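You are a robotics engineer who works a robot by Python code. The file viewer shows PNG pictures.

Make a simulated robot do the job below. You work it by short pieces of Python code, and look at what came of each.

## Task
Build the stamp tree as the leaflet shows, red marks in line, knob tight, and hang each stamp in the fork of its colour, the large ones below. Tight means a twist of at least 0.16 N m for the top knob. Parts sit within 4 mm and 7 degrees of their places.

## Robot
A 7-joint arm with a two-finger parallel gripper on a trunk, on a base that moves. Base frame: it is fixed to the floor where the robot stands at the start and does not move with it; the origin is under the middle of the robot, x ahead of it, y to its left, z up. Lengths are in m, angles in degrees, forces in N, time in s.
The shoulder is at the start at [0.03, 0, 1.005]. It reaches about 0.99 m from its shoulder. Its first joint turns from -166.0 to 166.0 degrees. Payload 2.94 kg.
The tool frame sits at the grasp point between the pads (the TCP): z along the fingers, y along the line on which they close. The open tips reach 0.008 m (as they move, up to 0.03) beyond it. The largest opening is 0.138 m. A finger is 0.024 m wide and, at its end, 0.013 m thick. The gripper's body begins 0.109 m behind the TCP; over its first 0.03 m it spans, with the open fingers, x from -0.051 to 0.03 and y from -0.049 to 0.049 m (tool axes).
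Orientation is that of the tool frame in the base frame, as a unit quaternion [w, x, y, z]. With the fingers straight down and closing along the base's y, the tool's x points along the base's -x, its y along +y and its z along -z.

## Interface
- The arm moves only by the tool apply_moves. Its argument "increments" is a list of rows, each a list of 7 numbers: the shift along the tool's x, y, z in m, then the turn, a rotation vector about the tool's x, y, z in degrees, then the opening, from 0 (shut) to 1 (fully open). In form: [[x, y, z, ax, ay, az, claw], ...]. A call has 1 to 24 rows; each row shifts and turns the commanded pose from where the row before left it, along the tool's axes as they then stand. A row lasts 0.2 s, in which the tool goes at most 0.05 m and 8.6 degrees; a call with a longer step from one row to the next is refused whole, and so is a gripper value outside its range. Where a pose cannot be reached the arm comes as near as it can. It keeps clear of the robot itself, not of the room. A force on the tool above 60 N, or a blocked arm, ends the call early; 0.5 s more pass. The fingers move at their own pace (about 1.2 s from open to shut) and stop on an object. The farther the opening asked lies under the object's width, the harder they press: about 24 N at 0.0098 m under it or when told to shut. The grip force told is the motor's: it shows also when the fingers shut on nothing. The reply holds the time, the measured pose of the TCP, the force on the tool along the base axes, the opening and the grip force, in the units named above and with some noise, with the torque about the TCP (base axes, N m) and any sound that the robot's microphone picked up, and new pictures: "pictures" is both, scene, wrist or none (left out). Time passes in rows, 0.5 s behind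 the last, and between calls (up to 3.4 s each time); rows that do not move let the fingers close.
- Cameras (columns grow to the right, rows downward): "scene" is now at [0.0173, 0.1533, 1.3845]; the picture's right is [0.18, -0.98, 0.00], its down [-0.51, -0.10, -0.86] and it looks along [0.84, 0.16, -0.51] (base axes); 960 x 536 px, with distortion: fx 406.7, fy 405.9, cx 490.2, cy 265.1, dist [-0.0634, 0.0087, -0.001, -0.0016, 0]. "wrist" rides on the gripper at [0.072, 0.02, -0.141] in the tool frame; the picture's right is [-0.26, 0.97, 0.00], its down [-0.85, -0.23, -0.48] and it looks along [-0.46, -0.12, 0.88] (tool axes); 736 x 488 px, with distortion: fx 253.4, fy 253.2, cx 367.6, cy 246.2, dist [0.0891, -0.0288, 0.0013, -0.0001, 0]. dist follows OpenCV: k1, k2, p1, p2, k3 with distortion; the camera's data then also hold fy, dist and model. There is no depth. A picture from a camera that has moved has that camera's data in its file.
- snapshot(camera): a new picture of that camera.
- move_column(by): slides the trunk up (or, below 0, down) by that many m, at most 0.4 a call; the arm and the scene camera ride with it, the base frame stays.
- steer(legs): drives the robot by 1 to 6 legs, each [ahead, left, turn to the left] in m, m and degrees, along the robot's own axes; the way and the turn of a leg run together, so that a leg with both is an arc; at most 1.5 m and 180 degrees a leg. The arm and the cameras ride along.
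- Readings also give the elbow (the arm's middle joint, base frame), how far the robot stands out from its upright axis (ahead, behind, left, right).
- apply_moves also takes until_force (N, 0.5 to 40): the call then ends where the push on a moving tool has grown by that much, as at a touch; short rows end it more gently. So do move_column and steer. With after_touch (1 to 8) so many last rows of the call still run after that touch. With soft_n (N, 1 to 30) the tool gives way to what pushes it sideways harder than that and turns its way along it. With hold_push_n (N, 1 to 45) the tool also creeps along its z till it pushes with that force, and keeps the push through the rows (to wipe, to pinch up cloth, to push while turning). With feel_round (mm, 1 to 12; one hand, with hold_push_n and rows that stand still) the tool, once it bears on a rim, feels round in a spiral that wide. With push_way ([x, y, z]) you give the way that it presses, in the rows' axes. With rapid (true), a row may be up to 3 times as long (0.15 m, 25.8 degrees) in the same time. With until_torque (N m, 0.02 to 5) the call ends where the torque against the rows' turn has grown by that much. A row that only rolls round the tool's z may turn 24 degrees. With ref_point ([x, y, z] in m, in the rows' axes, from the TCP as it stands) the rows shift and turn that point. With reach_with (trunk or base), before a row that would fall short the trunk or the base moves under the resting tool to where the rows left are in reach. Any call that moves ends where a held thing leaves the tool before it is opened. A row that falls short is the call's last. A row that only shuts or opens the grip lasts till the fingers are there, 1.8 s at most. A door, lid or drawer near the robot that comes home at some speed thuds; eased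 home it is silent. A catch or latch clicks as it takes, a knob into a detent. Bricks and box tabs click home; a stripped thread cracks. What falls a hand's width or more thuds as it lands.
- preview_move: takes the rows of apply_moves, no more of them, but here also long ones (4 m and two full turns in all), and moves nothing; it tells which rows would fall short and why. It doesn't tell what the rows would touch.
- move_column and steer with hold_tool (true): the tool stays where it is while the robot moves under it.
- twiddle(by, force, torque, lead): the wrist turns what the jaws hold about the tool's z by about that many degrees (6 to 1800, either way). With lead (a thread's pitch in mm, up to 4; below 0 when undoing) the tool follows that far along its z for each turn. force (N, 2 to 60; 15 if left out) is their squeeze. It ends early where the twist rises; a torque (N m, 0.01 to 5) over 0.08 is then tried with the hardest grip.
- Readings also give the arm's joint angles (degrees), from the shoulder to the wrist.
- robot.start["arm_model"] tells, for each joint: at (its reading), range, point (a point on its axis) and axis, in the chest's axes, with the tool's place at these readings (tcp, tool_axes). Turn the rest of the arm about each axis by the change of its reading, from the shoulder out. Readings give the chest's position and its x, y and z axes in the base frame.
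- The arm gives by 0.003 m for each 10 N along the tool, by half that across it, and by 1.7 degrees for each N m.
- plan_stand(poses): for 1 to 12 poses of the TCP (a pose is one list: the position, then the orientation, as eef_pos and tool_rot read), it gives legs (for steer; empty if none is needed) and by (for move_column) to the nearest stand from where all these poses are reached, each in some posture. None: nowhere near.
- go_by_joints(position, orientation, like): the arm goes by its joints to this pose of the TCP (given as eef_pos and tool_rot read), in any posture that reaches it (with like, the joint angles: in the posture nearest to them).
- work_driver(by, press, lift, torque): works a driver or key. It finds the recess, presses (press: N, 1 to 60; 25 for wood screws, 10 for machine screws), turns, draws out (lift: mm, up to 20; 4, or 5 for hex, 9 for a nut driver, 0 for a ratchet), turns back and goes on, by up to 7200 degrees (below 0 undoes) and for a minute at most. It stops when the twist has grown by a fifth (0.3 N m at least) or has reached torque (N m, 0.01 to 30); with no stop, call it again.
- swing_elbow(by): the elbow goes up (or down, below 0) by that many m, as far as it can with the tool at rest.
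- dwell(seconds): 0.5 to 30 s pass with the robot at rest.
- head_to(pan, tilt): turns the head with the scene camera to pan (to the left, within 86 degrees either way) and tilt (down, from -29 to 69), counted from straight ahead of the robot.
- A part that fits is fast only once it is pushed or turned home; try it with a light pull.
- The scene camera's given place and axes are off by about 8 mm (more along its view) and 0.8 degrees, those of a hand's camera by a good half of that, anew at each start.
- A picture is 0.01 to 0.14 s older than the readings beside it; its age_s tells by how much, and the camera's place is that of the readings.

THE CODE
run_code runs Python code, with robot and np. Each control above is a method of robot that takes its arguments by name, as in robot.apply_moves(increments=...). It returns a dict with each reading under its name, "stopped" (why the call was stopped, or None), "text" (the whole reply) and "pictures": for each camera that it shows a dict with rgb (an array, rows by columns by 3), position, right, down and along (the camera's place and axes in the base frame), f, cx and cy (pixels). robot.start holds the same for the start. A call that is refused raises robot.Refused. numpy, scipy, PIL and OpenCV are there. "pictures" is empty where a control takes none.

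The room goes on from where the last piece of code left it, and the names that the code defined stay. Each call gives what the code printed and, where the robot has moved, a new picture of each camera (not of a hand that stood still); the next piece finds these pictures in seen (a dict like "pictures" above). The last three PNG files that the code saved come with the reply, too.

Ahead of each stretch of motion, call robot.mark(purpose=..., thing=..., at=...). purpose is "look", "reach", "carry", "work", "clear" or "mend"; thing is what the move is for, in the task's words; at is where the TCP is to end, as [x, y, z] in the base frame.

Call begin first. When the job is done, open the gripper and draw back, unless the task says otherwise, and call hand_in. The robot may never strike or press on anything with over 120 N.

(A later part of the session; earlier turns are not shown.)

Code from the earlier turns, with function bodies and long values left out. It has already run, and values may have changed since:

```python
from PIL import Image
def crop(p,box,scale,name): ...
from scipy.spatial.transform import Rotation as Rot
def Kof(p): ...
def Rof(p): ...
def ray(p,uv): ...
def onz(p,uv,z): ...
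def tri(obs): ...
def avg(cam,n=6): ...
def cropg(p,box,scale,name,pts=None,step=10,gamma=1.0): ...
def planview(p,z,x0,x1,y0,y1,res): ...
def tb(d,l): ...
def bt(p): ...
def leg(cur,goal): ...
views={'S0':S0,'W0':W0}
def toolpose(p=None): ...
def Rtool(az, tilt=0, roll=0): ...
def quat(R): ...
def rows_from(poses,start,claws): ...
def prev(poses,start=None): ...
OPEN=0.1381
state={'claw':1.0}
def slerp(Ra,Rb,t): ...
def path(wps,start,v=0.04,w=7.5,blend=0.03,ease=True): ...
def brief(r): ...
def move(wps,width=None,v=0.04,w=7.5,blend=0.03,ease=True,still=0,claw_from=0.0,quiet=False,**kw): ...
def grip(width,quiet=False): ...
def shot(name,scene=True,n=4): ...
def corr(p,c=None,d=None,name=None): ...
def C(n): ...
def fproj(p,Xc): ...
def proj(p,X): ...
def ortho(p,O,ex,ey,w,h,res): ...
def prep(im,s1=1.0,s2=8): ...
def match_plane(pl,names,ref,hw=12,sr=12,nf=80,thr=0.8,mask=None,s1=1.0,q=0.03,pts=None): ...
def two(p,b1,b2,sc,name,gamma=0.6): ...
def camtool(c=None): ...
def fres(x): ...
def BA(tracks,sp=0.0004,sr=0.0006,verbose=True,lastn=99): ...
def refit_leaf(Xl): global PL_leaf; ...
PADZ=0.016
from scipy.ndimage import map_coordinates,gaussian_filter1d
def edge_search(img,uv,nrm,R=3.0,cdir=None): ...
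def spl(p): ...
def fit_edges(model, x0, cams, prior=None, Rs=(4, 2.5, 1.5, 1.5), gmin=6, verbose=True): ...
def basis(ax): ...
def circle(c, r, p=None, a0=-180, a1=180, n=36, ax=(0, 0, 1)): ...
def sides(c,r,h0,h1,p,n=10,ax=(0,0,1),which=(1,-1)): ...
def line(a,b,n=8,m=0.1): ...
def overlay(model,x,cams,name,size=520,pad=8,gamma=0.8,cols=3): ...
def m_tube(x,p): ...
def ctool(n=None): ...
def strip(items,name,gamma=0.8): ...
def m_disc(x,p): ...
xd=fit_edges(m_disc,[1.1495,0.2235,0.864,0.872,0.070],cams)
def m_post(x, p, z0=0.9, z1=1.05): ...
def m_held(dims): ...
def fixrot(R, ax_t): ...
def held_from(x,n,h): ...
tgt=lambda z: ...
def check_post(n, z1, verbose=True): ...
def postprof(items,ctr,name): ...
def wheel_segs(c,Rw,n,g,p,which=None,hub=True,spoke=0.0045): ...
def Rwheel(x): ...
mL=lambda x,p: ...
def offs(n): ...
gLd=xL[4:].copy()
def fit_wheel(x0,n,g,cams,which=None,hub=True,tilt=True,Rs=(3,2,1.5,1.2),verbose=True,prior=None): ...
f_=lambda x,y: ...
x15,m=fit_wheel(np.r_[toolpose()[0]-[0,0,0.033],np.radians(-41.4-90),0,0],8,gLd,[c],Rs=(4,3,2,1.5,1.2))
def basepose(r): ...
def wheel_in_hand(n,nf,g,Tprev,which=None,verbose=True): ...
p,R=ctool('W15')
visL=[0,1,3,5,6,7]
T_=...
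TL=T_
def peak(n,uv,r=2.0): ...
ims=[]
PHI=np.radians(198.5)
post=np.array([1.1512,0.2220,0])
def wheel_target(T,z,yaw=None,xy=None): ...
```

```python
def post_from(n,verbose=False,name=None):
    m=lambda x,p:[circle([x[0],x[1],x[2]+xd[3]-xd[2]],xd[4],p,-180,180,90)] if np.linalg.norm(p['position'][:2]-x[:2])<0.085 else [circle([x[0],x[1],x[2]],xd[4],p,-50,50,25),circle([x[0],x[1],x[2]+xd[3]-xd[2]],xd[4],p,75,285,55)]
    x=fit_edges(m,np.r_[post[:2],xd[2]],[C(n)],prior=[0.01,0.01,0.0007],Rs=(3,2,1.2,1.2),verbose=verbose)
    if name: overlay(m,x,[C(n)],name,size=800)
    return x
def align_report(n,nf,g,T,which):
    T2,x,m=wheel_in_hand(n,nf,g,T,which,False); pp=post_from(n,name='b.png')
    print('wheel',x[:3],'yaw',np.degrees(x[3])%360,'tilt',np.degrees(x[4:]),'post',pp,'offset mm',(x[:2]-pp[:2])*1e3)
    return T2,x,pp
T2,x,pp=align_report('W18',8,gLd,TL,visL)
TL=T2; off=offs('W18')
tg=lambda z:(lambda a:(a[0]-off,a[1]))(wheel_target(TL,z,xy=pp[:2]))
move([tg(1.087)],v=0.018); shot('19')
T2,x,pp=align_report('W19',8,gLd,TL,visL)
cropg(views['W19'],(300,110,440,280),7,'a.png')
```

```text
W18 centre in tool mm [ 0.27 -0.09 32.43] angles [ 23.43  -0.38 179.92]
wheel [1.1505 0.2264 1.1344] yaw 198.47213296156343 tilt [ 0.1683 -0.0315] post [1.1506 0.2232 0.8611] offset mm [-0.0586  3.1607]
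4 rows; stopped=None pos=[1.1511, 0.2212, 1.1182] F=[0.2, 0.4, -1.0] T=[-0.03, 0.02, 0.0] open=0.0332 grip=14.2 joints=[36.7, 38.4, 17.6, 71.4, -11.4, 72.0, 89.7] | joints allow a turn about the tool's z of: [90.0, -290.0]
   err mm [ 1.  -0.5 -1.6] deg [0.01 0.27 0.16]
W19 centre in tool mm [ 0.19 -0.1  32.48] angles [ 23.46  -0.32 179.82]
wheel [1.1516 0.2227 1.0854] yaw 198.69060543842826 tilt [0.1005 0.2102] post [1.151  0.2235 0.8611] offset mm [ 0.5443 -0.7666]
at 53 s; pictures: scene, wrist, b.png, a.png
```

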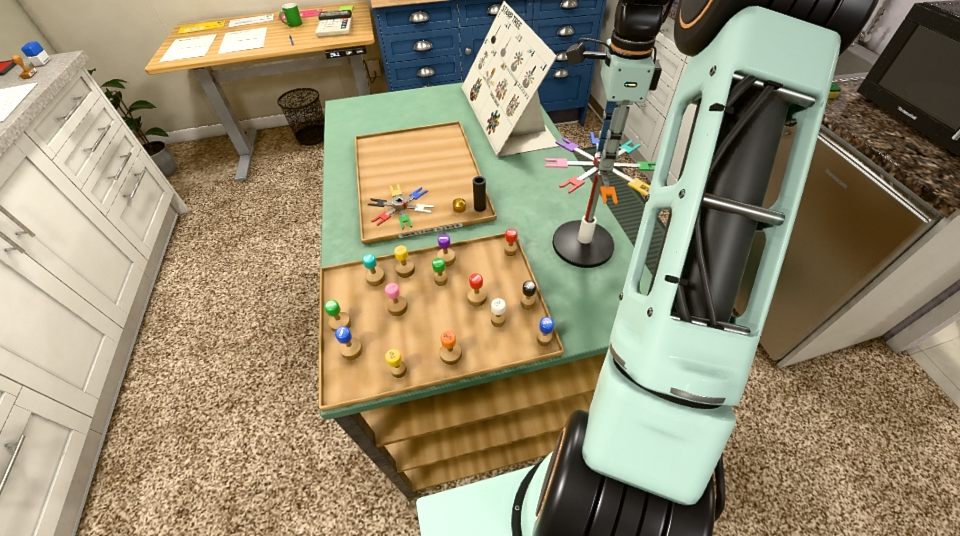

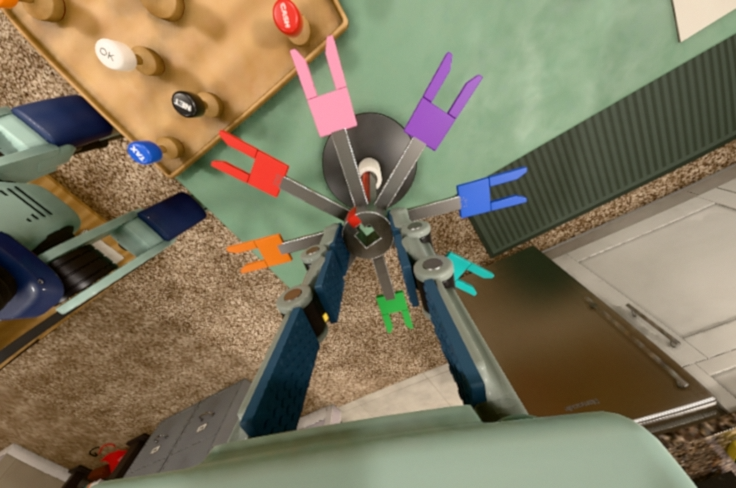

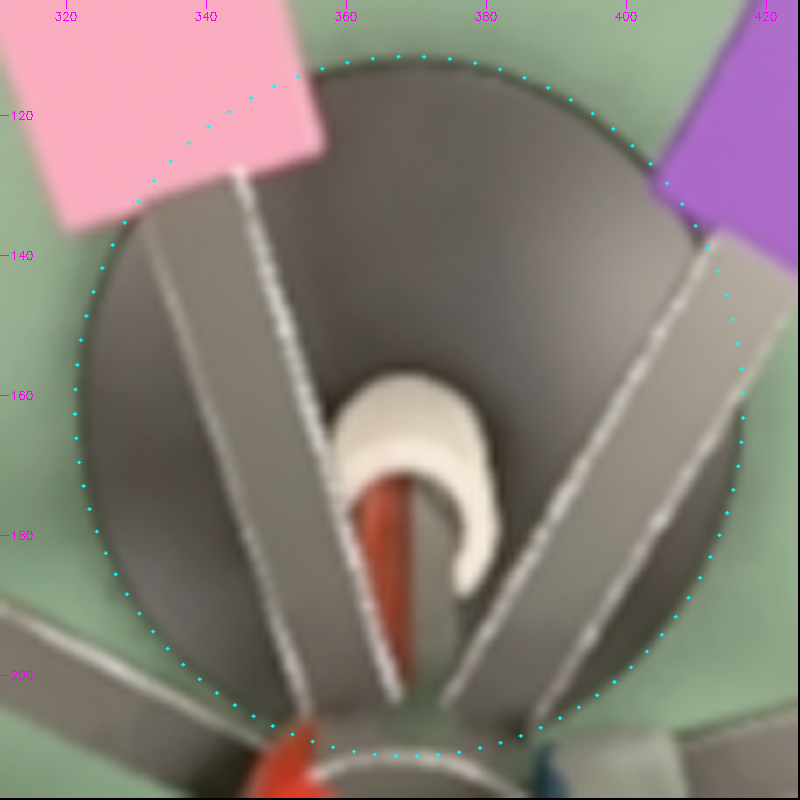

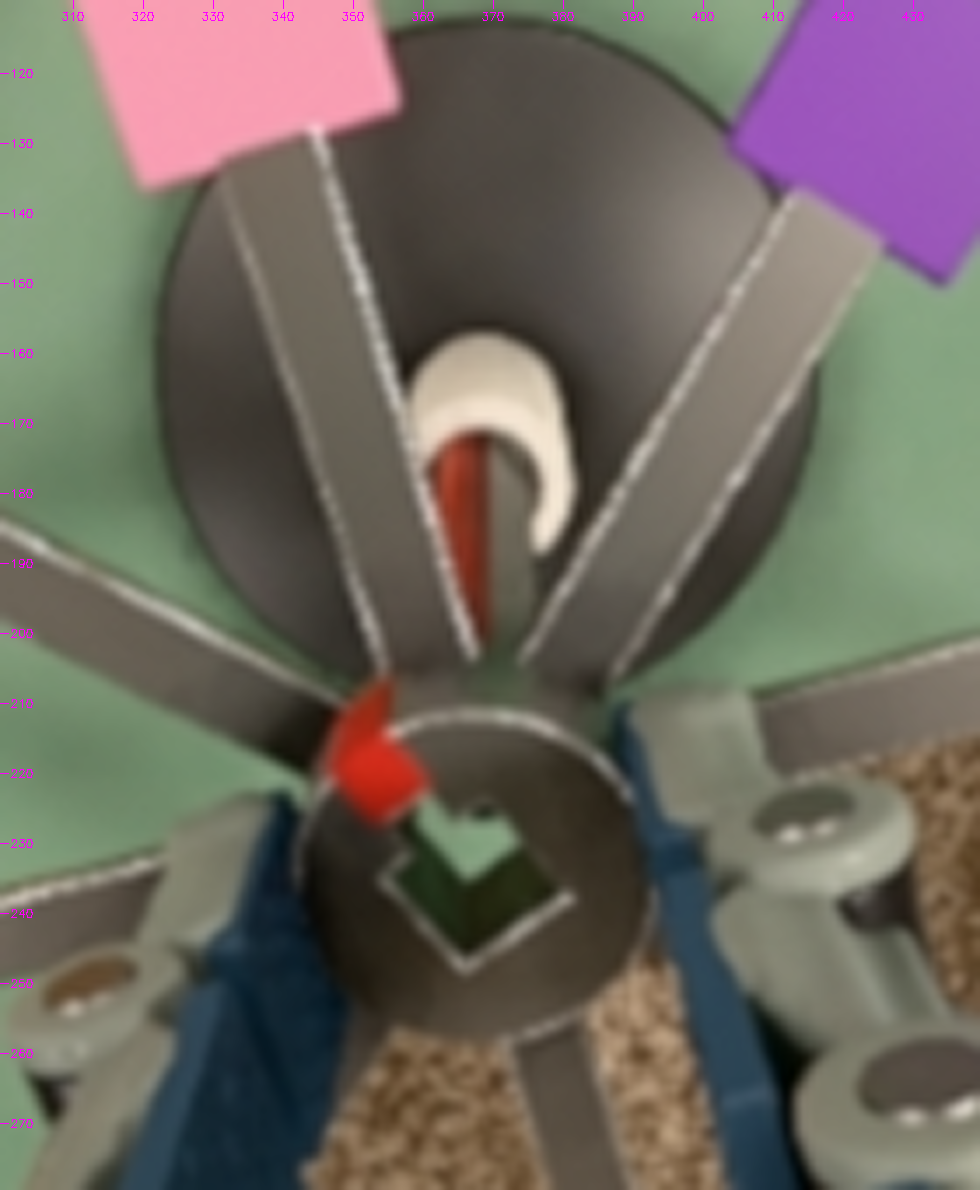

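```python
p,R=toolpose(); d=np.array([-0.0005,0.0007,0])
r=move([(p+d+[0,0,-0.004],R),(p+d+[0,0,-0.045],R)],v=0.004,blend=0,until_force=6,ease=False,still=2)
shot('20',scene=False)
T2,x,pp=align_report('W20',8,gLd,TL,visL)
cropg(views['W20'],(300,110,440,300),6,'a.png')
```

```text
14 rows; stopped=None pos=[1.1507, 0.2228, 1.0738] F=[2.6, -0.5, 0.6] T=[0.0, -0.07, -0.03] open=0.0332 grip=14.7 joints=[36.1, 40.6, 16.4, 75.0, -11.8, 66.1, 90.3] | mean force: [2.33, -0.26, -0.19] | joints allow a turn about the tool's z of: [120.0, -290.0]
   err mm [-0.4 -1.4  0.3] deg [ 0.06 -0.16 -0.24]
W20 centre in tool mm [ 0.22 -0.09 32.42] angles [ 23.43  -0.3  179.86]
wheel [1.1507 0.222  1.0407] yaw 198.4122606527302 tilt [0.1249 0.0349] post [1.1507 0.222  0.8607] offset mm [0.0244 0.0349]
at 56 s; pictures: scene, wrist, b.png, a.png
```

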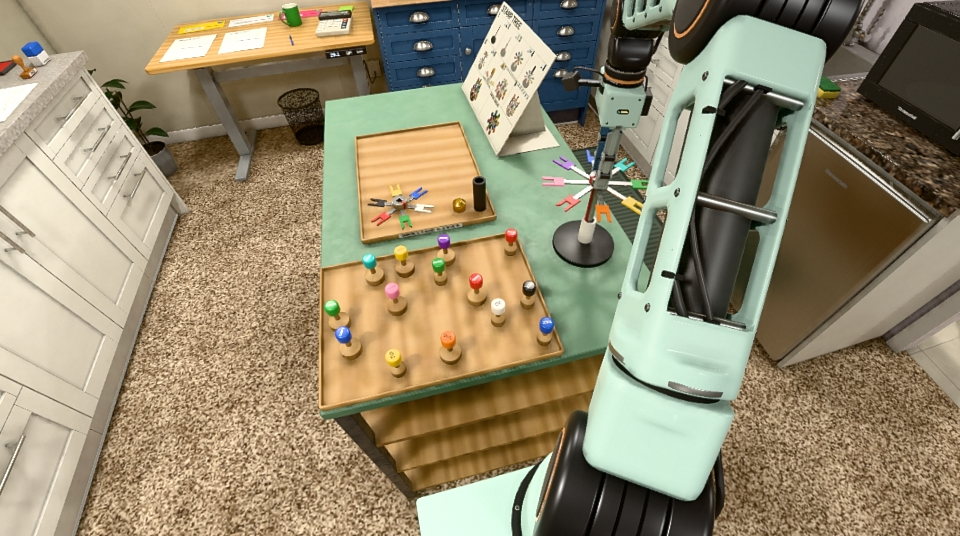

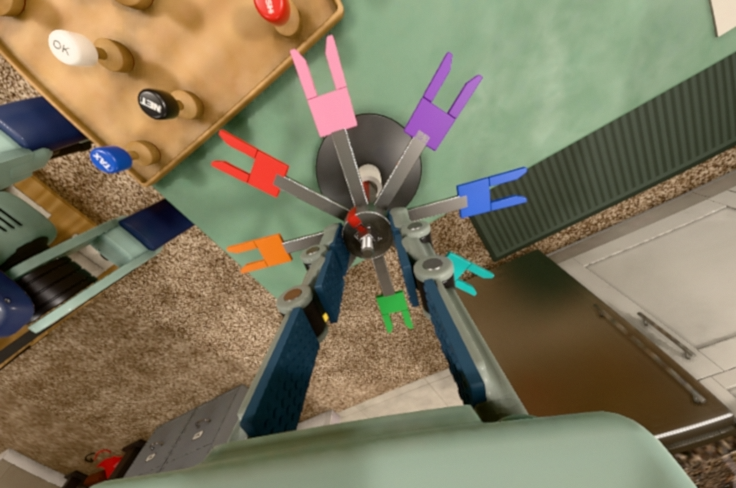

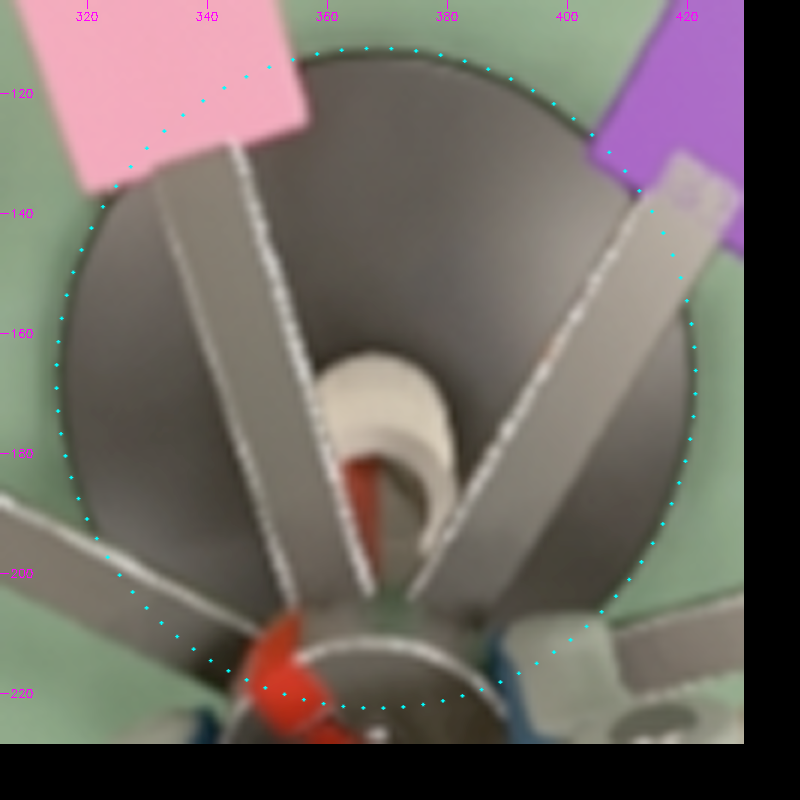

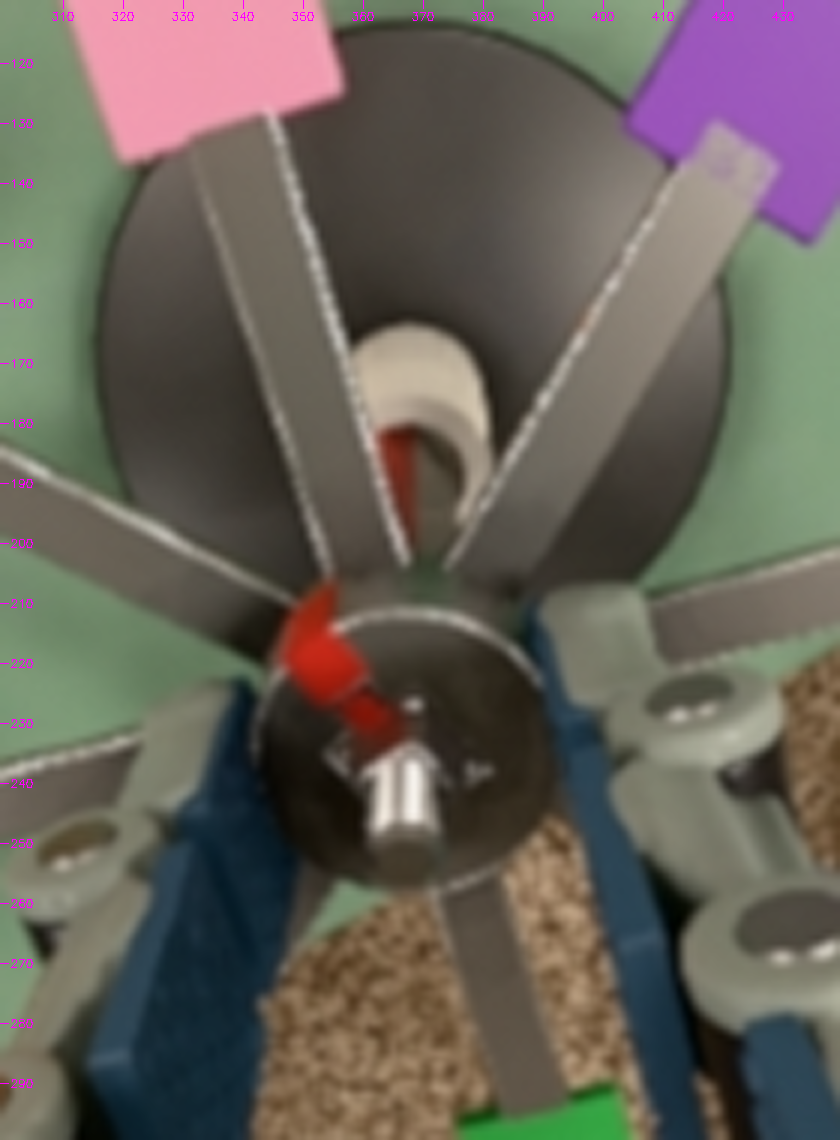

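```python
p,R=toolpose(); d=np.array([0.0006,0.0,0]); dz=x[2]-0.944
r=move([(p+d+[0,0,-0.006],R),(p+d+[0,0,-dz-0.005],R)],v=0.005,blend=0,until_force=8,ease=False)
shot('21')
T2,x,pp=align_report('W21',8,gLd,TL,visL)
```

```text
21 rows; stopped=None pos=[1.1511, 0.2221, 0.9773] F=[-1.2, -1.0, 6.2] T=[-0.09, 0.04, -0.02] open=0.0332 grip=14.5 joints=[35.8, 47.8, 15.1, 79.1, -13.7, 55.0, 91.4] | joints allow a turn about the tool's z of: [120.0, -290.0]
   err mm [ 0.6 -0.4  6.4] deg [-0.01  0.28  0.26]
W21 centre in tool mm [ 0.07 -0.08 32.62] angles [ 23.39  -0.25 179.99]
wheel [1.1519 0.2216 0.9452] yaw 198.63635433152294 tilt [-0.0124  0.2685] post [1.1514 0.2217 0.8614] offset mm [ 0.4914 -0.0442]
at 60 s; pictures: scene, wrist, b.png
```

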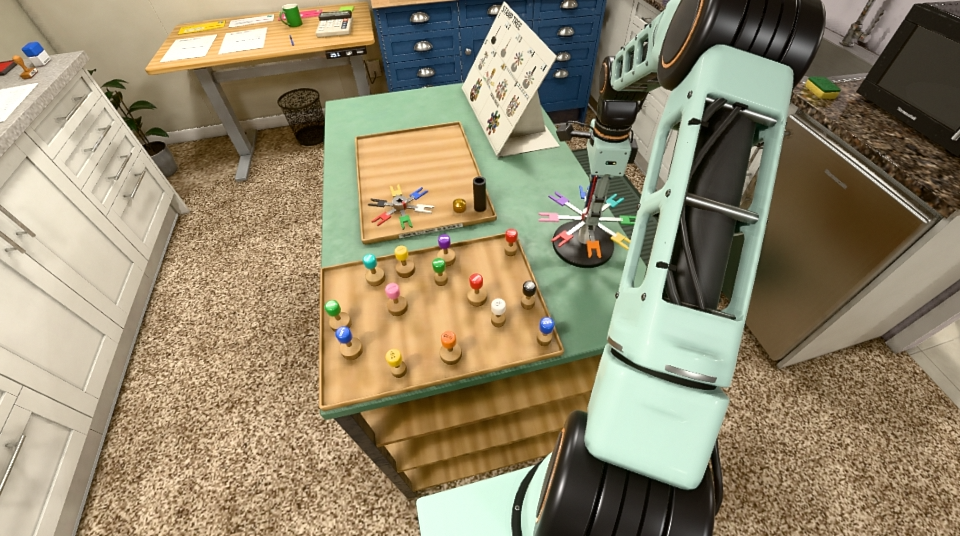

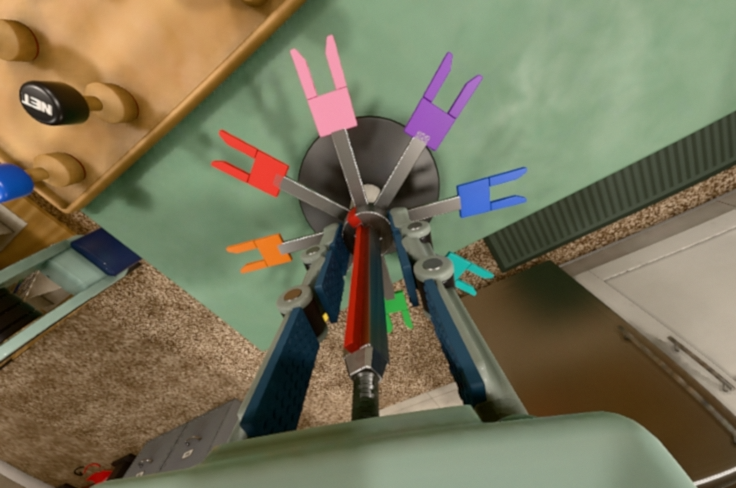

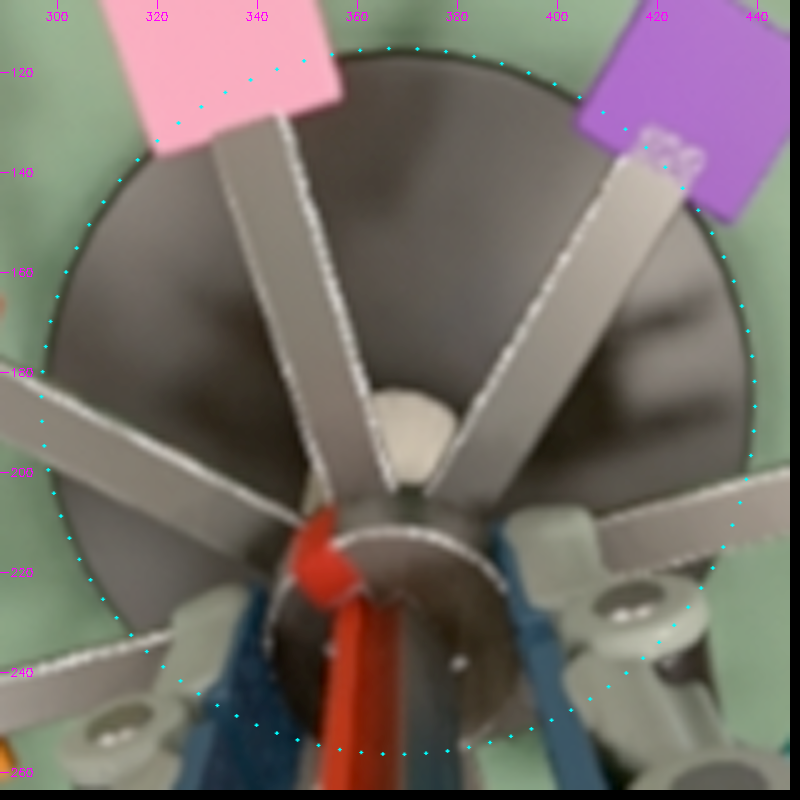

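```python
wheelL=np.r_[x[:4]]
cams=[C(n) for n in ['W2','W4','W16','S1','S2','S17']]
xb=fit_edges(m_tube,[0.9155,0.345,0.951,0.0155,0.0098,0.085],cams); overlay(m_tube,xb,cams,'a.png',size=400)
RB=Rtool(97,30); GB=xb[:3]-[0,0,0.016]; p,R=toolpose()
pre=GB-0.085*RB[:,2]
wps=[(p+[-0.004,0,0.035],R),(p+[-0.075,0.005,0.085],slerp(R,RB,0.1)),(pre,RB)]
print(prev(wps+[(GB-PADZ*RB[:,2],RB)]))
robot.mark(purpose='clear',thing='large wheel',at=list(wps[1][0]))
r=grip(0.05)
if abs(r['opening']-0.05)<0.004:
    robot.mark(purpose='reach',thing='black spacer',at=list(GB-PADZ*RB[:,2]))
    move(wps,blend=0.03,w=8); shot('22')
```

```text
fit [0.9147 0.3442 0.9512 0.015  0.0095 0.0842] 
  sd [0.0001 0.0001 0.0001 0.0001 0.0001 0.0002] 
  med ['0.30/99', '0.21/76', '0.20/99', '0.17/97', '0.09/91', '0.40/102']
every row is in reach
stopped=None pos=[1.1512, 0.2224, 0.9772] F=[0.3, -0.9, -0.9] T=[0.01, -0.01, 0.0] open=0.0495 grip=0.0 joints=[35.7, 47.7, 15.1, 79.2, -13.6, 54.9, 91.4] | mean force: [-0.17, -0.74, 0.59] | joints allow a turn about the tool's z of: [120.0, -290.0]
16 rows; stopped=None pos=[0.9197, 0.3024, 1.0027] F=[0.5, 0.2, 0.8] T=[-0.05, 0.03, -0.02] open=0.0495 grip=0.0 joints=[22.4, 42.5, 25.8, 94.8, -50.9, 22.3, 43.7] | joints allow a turn about the tool's z of: [220.0, -230.0]
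   err mm [ 1.2 -1.  -7.6] deg [-0.32 -0.19 -0.14]
at 65 s; pictures: scene, wrist, a.png
```

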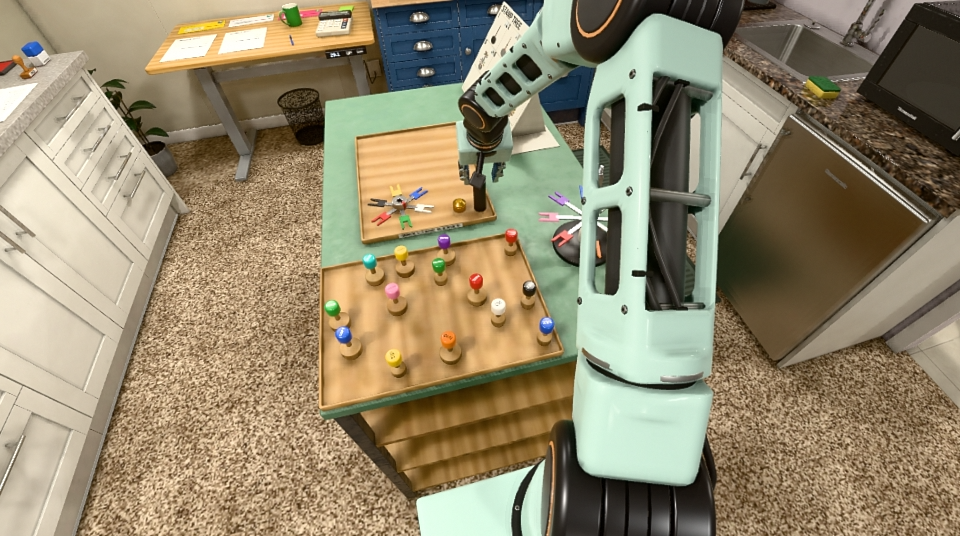

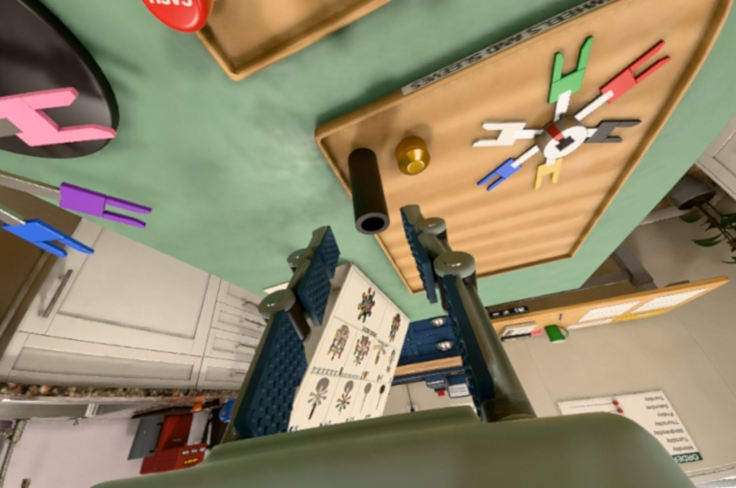

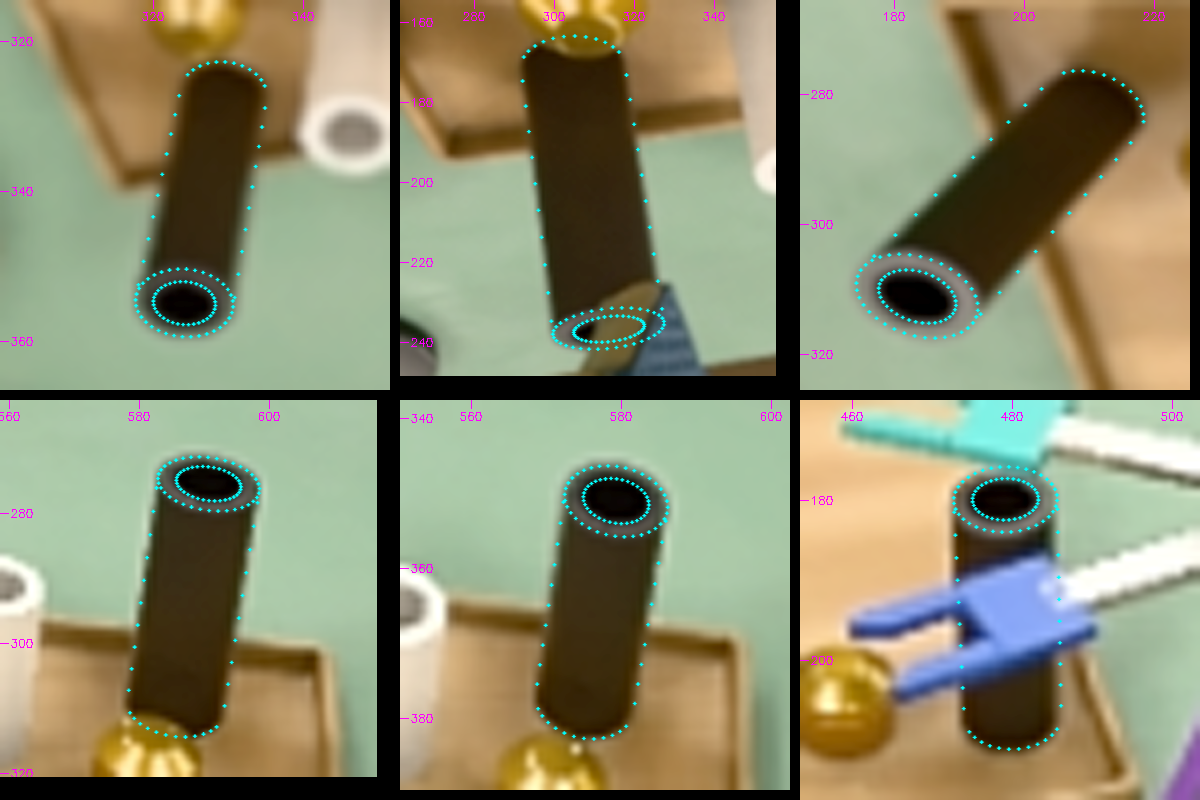

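```python
xb1=fit_edges(m_tube,xb,[C('W22')],prior=[.01,.01,.0007,.0003,.0003,.0005])
GB=xb1[:3]-[0,0,0.016]
move([(GB-PADZ*RB[:,2],RB)],width=0.044,v=0.025); shot('23',scene=False)
xb2=fit_edges(m_tube,xb1,[C('W23')],prior=[.01,.01,.0007,.0003,.0003,.0005]); overlay(m_tube,xb2,[C('W23')],'a.png',size=700)
p,R=ctool('W23'); e=R.T@(xb2[:3]-[0,0,0.016]-p); print('grasp pt in tool',e*1e3)
if abs(e[1])<0.005 and abs(e[0])<0.004:
    state['claw']=0.024/OPEN
    r=robot.apply_moves(increments=[[0,float(e[1]),0,0,0,0,0.036/OPEN],[0,0,0,0,0,0,state['claw']],[0,0,0,0,0,0,state['claw']]]);print(brief(r))
    shot('24',scene=False)
    dimsB=(xb2[3],xb2[4],xb2[5]); mh=m_held(dimsB)
    x24=fit_edges(mh,np.r_[xb2[:3],0,0],[C('W24')]); bot_t,ax_t=held_from(x24,'W24',dimsB[2]); print(bot_t,ax_t)
    p,R=ctool('W24'); ax_t=R.T@[0,0,1]; top_t=R.T@(x24[:3]-p)
    RB2=fixrot(Rtool(85,30),ax_t); tgt=lambda z,xy=post:(np.r_[xy[:2],z]-RB2@bot_t,RB2)
    print(prev([tgt(1.1),tgt(0.96)]))
```

```text
fit [0.9155 0.3427 0.9514 0.0151 0.0099 0.0841] 
  sd [0.     0.0007 0.0005 0.0001 0.0001 0.0003] 
  med ['0.09/104']
4 rows; stopped=None pos=[0.9172, 0.3377, 0.9502] F=[0.7, 0.2, 0.0] T=[0.0, 0.01, -0.04] open=0.0439 grip=0.0 joints=[19.0, 51.5, 22.0, 86.6, -52.6, 20.5, 44.0] | joints allow a turn about the tool's z of: [220.0, -230.0]
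   err mm [0.7 1.4 0.6] deg [-0.05 -0.18 -0.04]
fit [0.9144 0.3432 0.9516 0.0151 0.0101 0.0842] 
  sd [0.     0.0007 0.0004 0.0001 0.0001 0.0004] 
  med ['0.08/104']
grasp pt in tool [ 0.7711  1.967  15.9607]
stopped=None pos=[0.9135, 0.3366, 0.9522] F=[-0.9, -0.9, -0.2] T=[0.0, 0.0, 0.01] open=0.0309 grip=15.1 joints=[19.0, 51.3, 22.2, 86.9, -52.4, 20.1, 44.1] | mean force: [-0.26, 0.04, 0.12] | joints allow a turn about the tool's z of: [220.0, -230.0]
fit [ 0.9123  0.3426  0.9519 -0.0068 -0.0066] 
  sd [0.0001 0.0003 0.0001 0.0011 0.002 ] 
  med ['0.11/108']
[ 0.0349 -0.0009  0.0761] [-0.4963  0.0137 -0.868 ]
every row is in reach
at 67 s; pictures: scene, wrist, a.png
```

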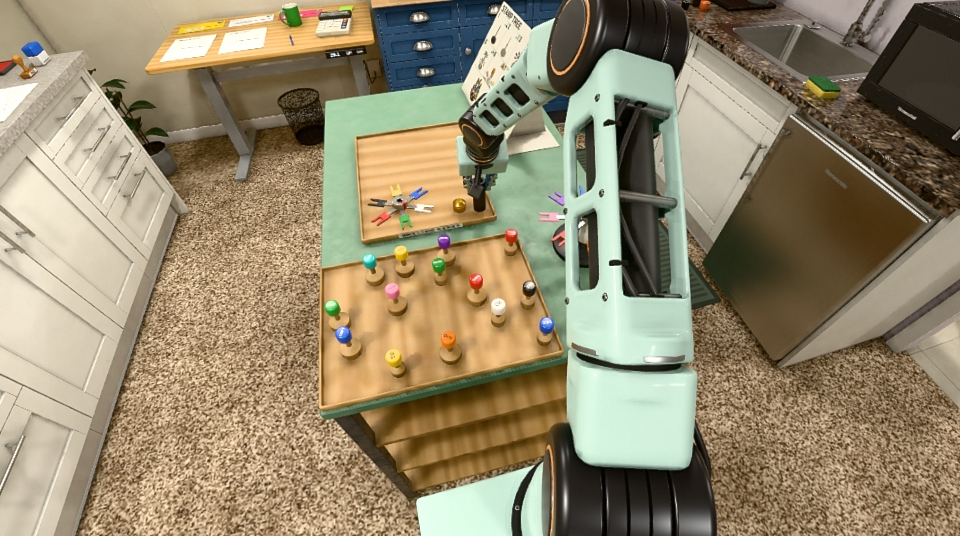

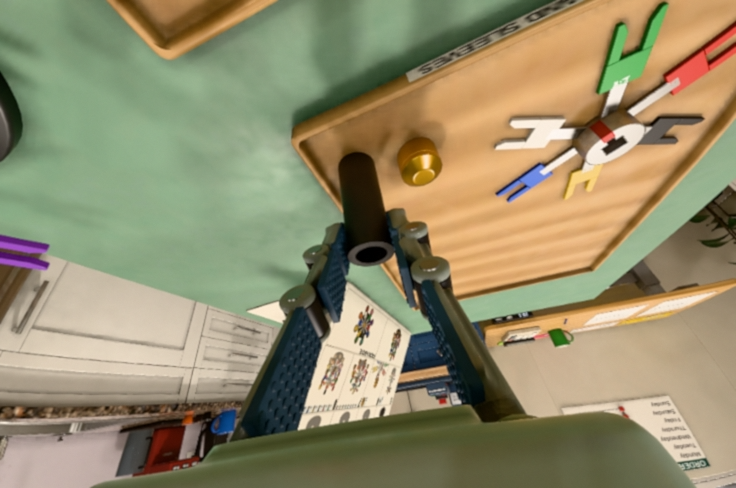

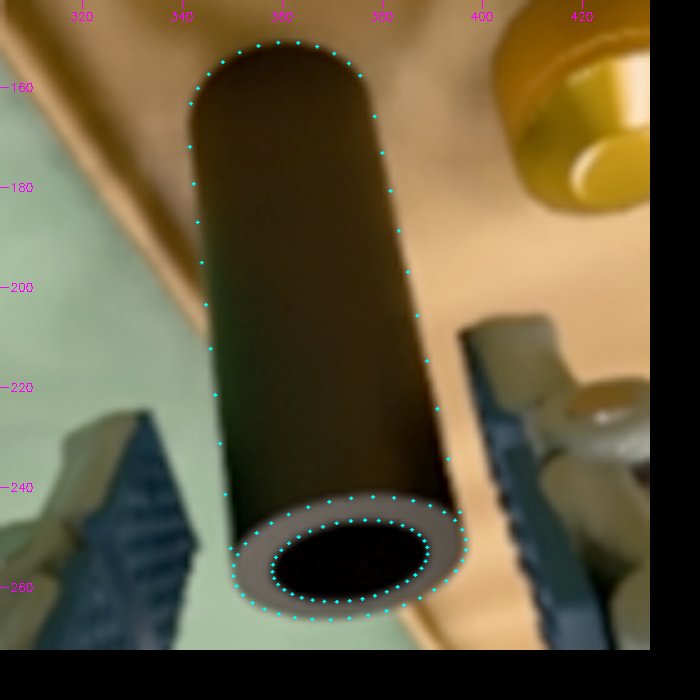

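```python
post=np.array([1.1511,0.2220,0]); p,R=toolpose()
robot.mark(purpose='carry',thing='black spacer',at=list(tgt(0.961,post)[0]))
a=tgt(1.115,post)
move([(p+[0,0,0.13],R),(a[0]+[-0.05,0.025,0],a[1]),tgt(1.092,post)],blend=0.04); shot('25')
def tree_from(n,which=None,name=None,rs=(3,2,1.5,1.2)):
    m=lambda x,p:wheel_segs(x[:3],Rwheel([0,0,0,x[3],0,0]),8,gLd,p,which,hub=False)
    x=fit_edges(m,np.r_[post[:2],0.944,wheelL[3]],[C(n)],prior=[.01,.01,.001,.05],Rs=rs,verbose=False)
    if name: overlay(m,x,[C(n)],name,size=900)
    return x
def tube_report(n):
    p,R=ctool(n); x=fit_edges(mh,np.r_[p+R@top_t,0,0],[C(n)],verbose=False); b_,a_=held_from(x,n,dimsB[2]); bot=p+R@b_
    xw_=tree_from(n,name='b.png'); pp=post_from(n)
    print('bottom',bot,'axis',R@a_,'b_t',b_,'\nwheel',xw_[:3],np.degrees(xw_[3])%360,'foot',pp); return bot,R@a_,xw_,pp
bot,axw,xw_,pp=tube_report('W25')
cropg(views['W25'],(290,60,440,290),5,'a.png',gamma=0.7)
```

```text
12 rows; stopped=None pos=[1.1504, 0.2135, 1.1759] F=[0.7, 0.4, -0.3] T=[0.03, 0.01, 0.02] open=0.0309 grip=15.6 joints=[70.1, 20.1, 50.5, 104.0, -21.5, 34.1, 8.0] | joints allow a turn about the tool's z of: [190.0, -210.0]
   err mm [ 0.6 -0.5 -0.8] deg [ 0.03 -0.16  0.43]
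bottom [1.1518 0.2213 1.0918] axis [-0.0121 -0.0133  0.9998] b_t [ 0.0348 -0.0008  0.0756] 
wheel [1.1509 0.2229 0.9438] 198.66166622468216 foot [1.1503 0.2225 0.8605]
at 70 s; pictures: scene, wrist, b.png, a.png
```

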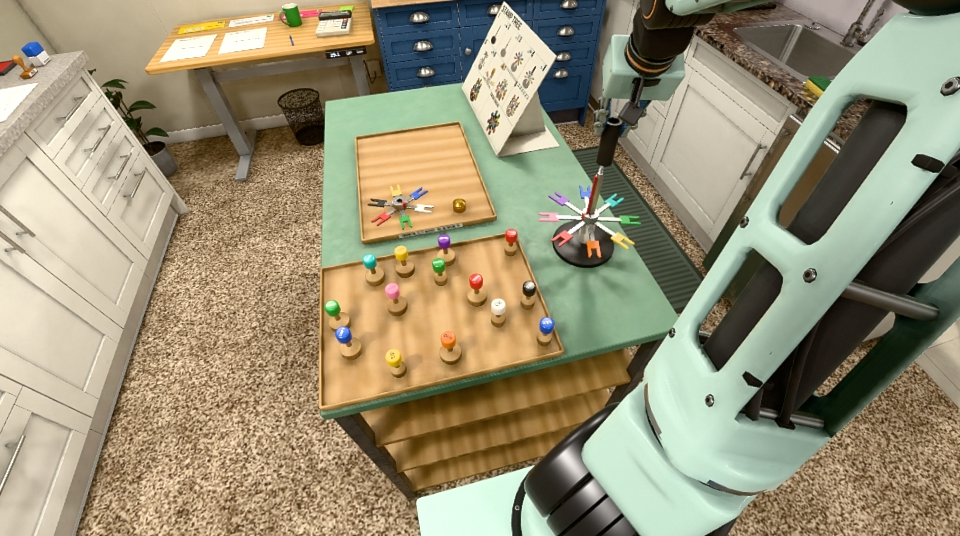

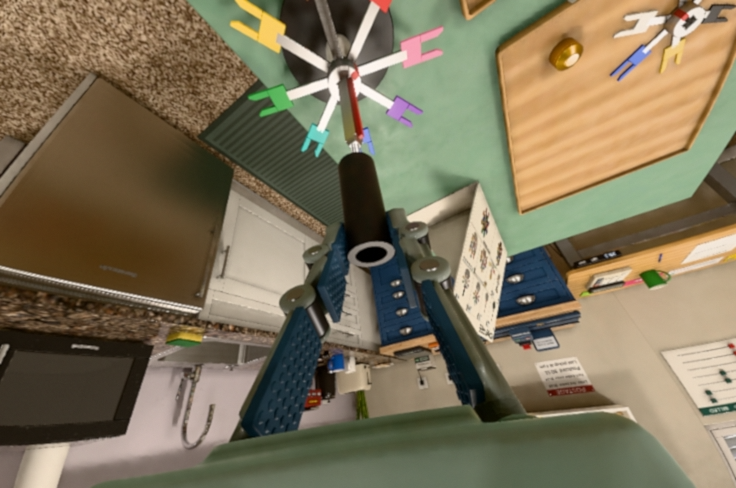

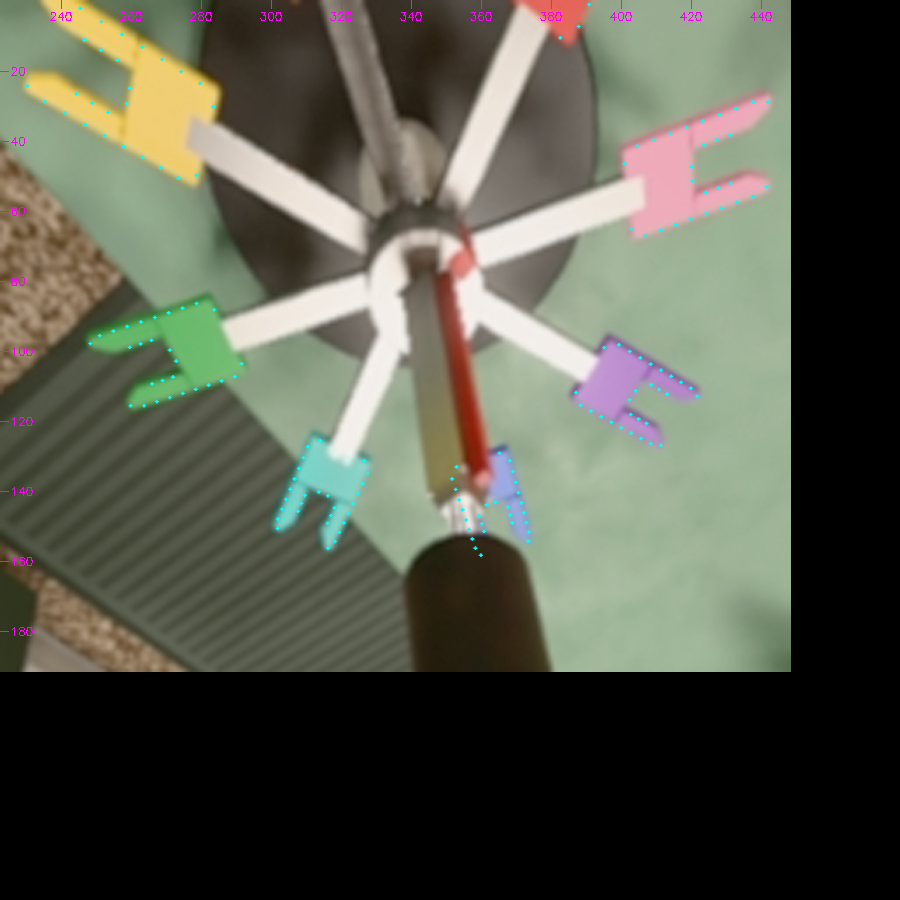

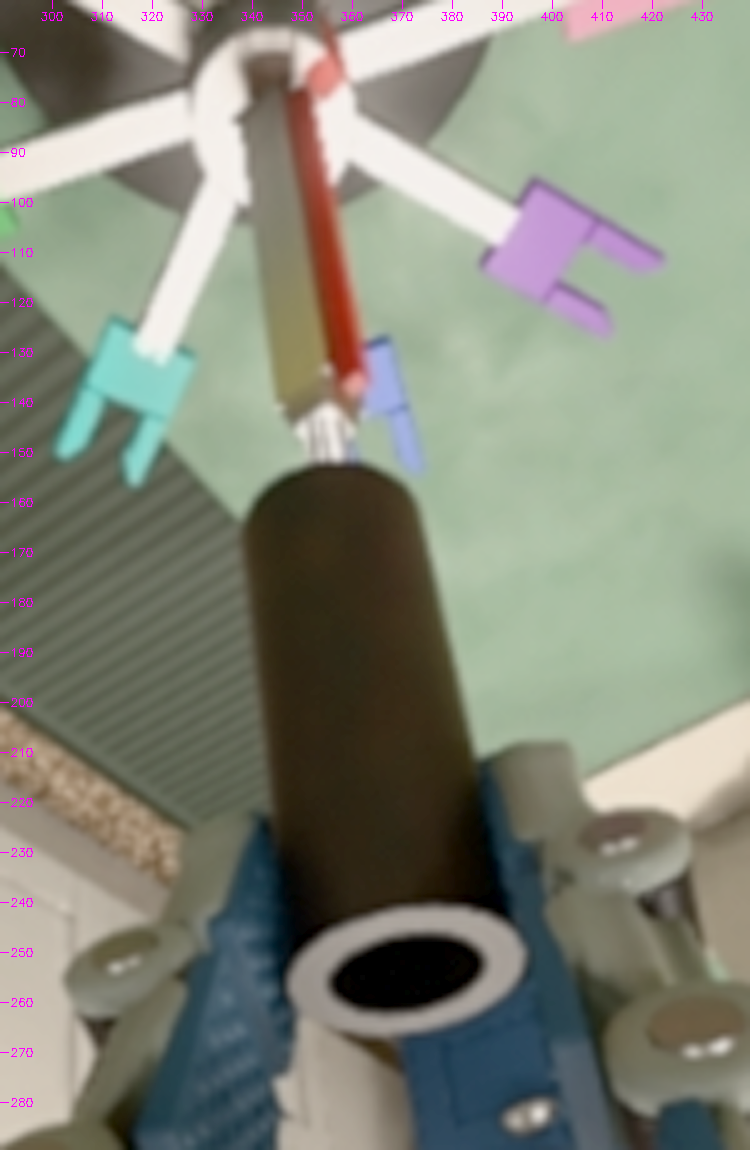

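```python
p,R=toolpose(); axt=R.T@np.array([-0.011,-0.009,1]); axt/=np.linalg.norm(axt); Rg=fixrot(R,axt); bt_=R.T@(bot-p)
tg=lambda z:(np.array([1.1502,0.2225,z])-Rg@bt_,Rg)
r=move([tg(1.082),tg(0.956)],v=0.005,blend=0,until_force=7,ease=False)
shot('26'); bot,axw,xw_,pp=tube_report('W26')
cropg(views['W26'],(290,110,440,320),5,'a.png',gamma=0.7)
```

```text
28 rows; stopped=stopped in row 14: the force on the tool changed by as much as was asked; the commanded pose now lies on the row's line, as far along as the tool got pos=[1.1485, 0.2154, 1.0471] F=[-0.1, -1.2, 3.7] T=[0.04, -0.02, 0.01] open=0.0309 grip=15.5 joints=[54.7, 29.2, 32.3, 111.4, -34.3, 16.5, 19.8] | joints allow a turn about the tool's z of: [240.0, -220.0] | stopped in row 14: the force on the tool changed by as much as was asked; the commanded pose now lies on the row's line, as far along as the tool got
   err mm [-1.4 -1.3  7.2] deg [-0.05 -0.13  0.02]
bottom [1.1489 0.2211 0.9633] axis [-0.0023 -0.0056  1.    ] b_t [ 0.0348 -0.0008  0.0754] 
wheel [1.1502 0.2205 0.9453] 198.55543181879838 foot [1.1501 0.2208 0.8602]
at 77 s; pictures: scene, wrist, b.png, a.png
```

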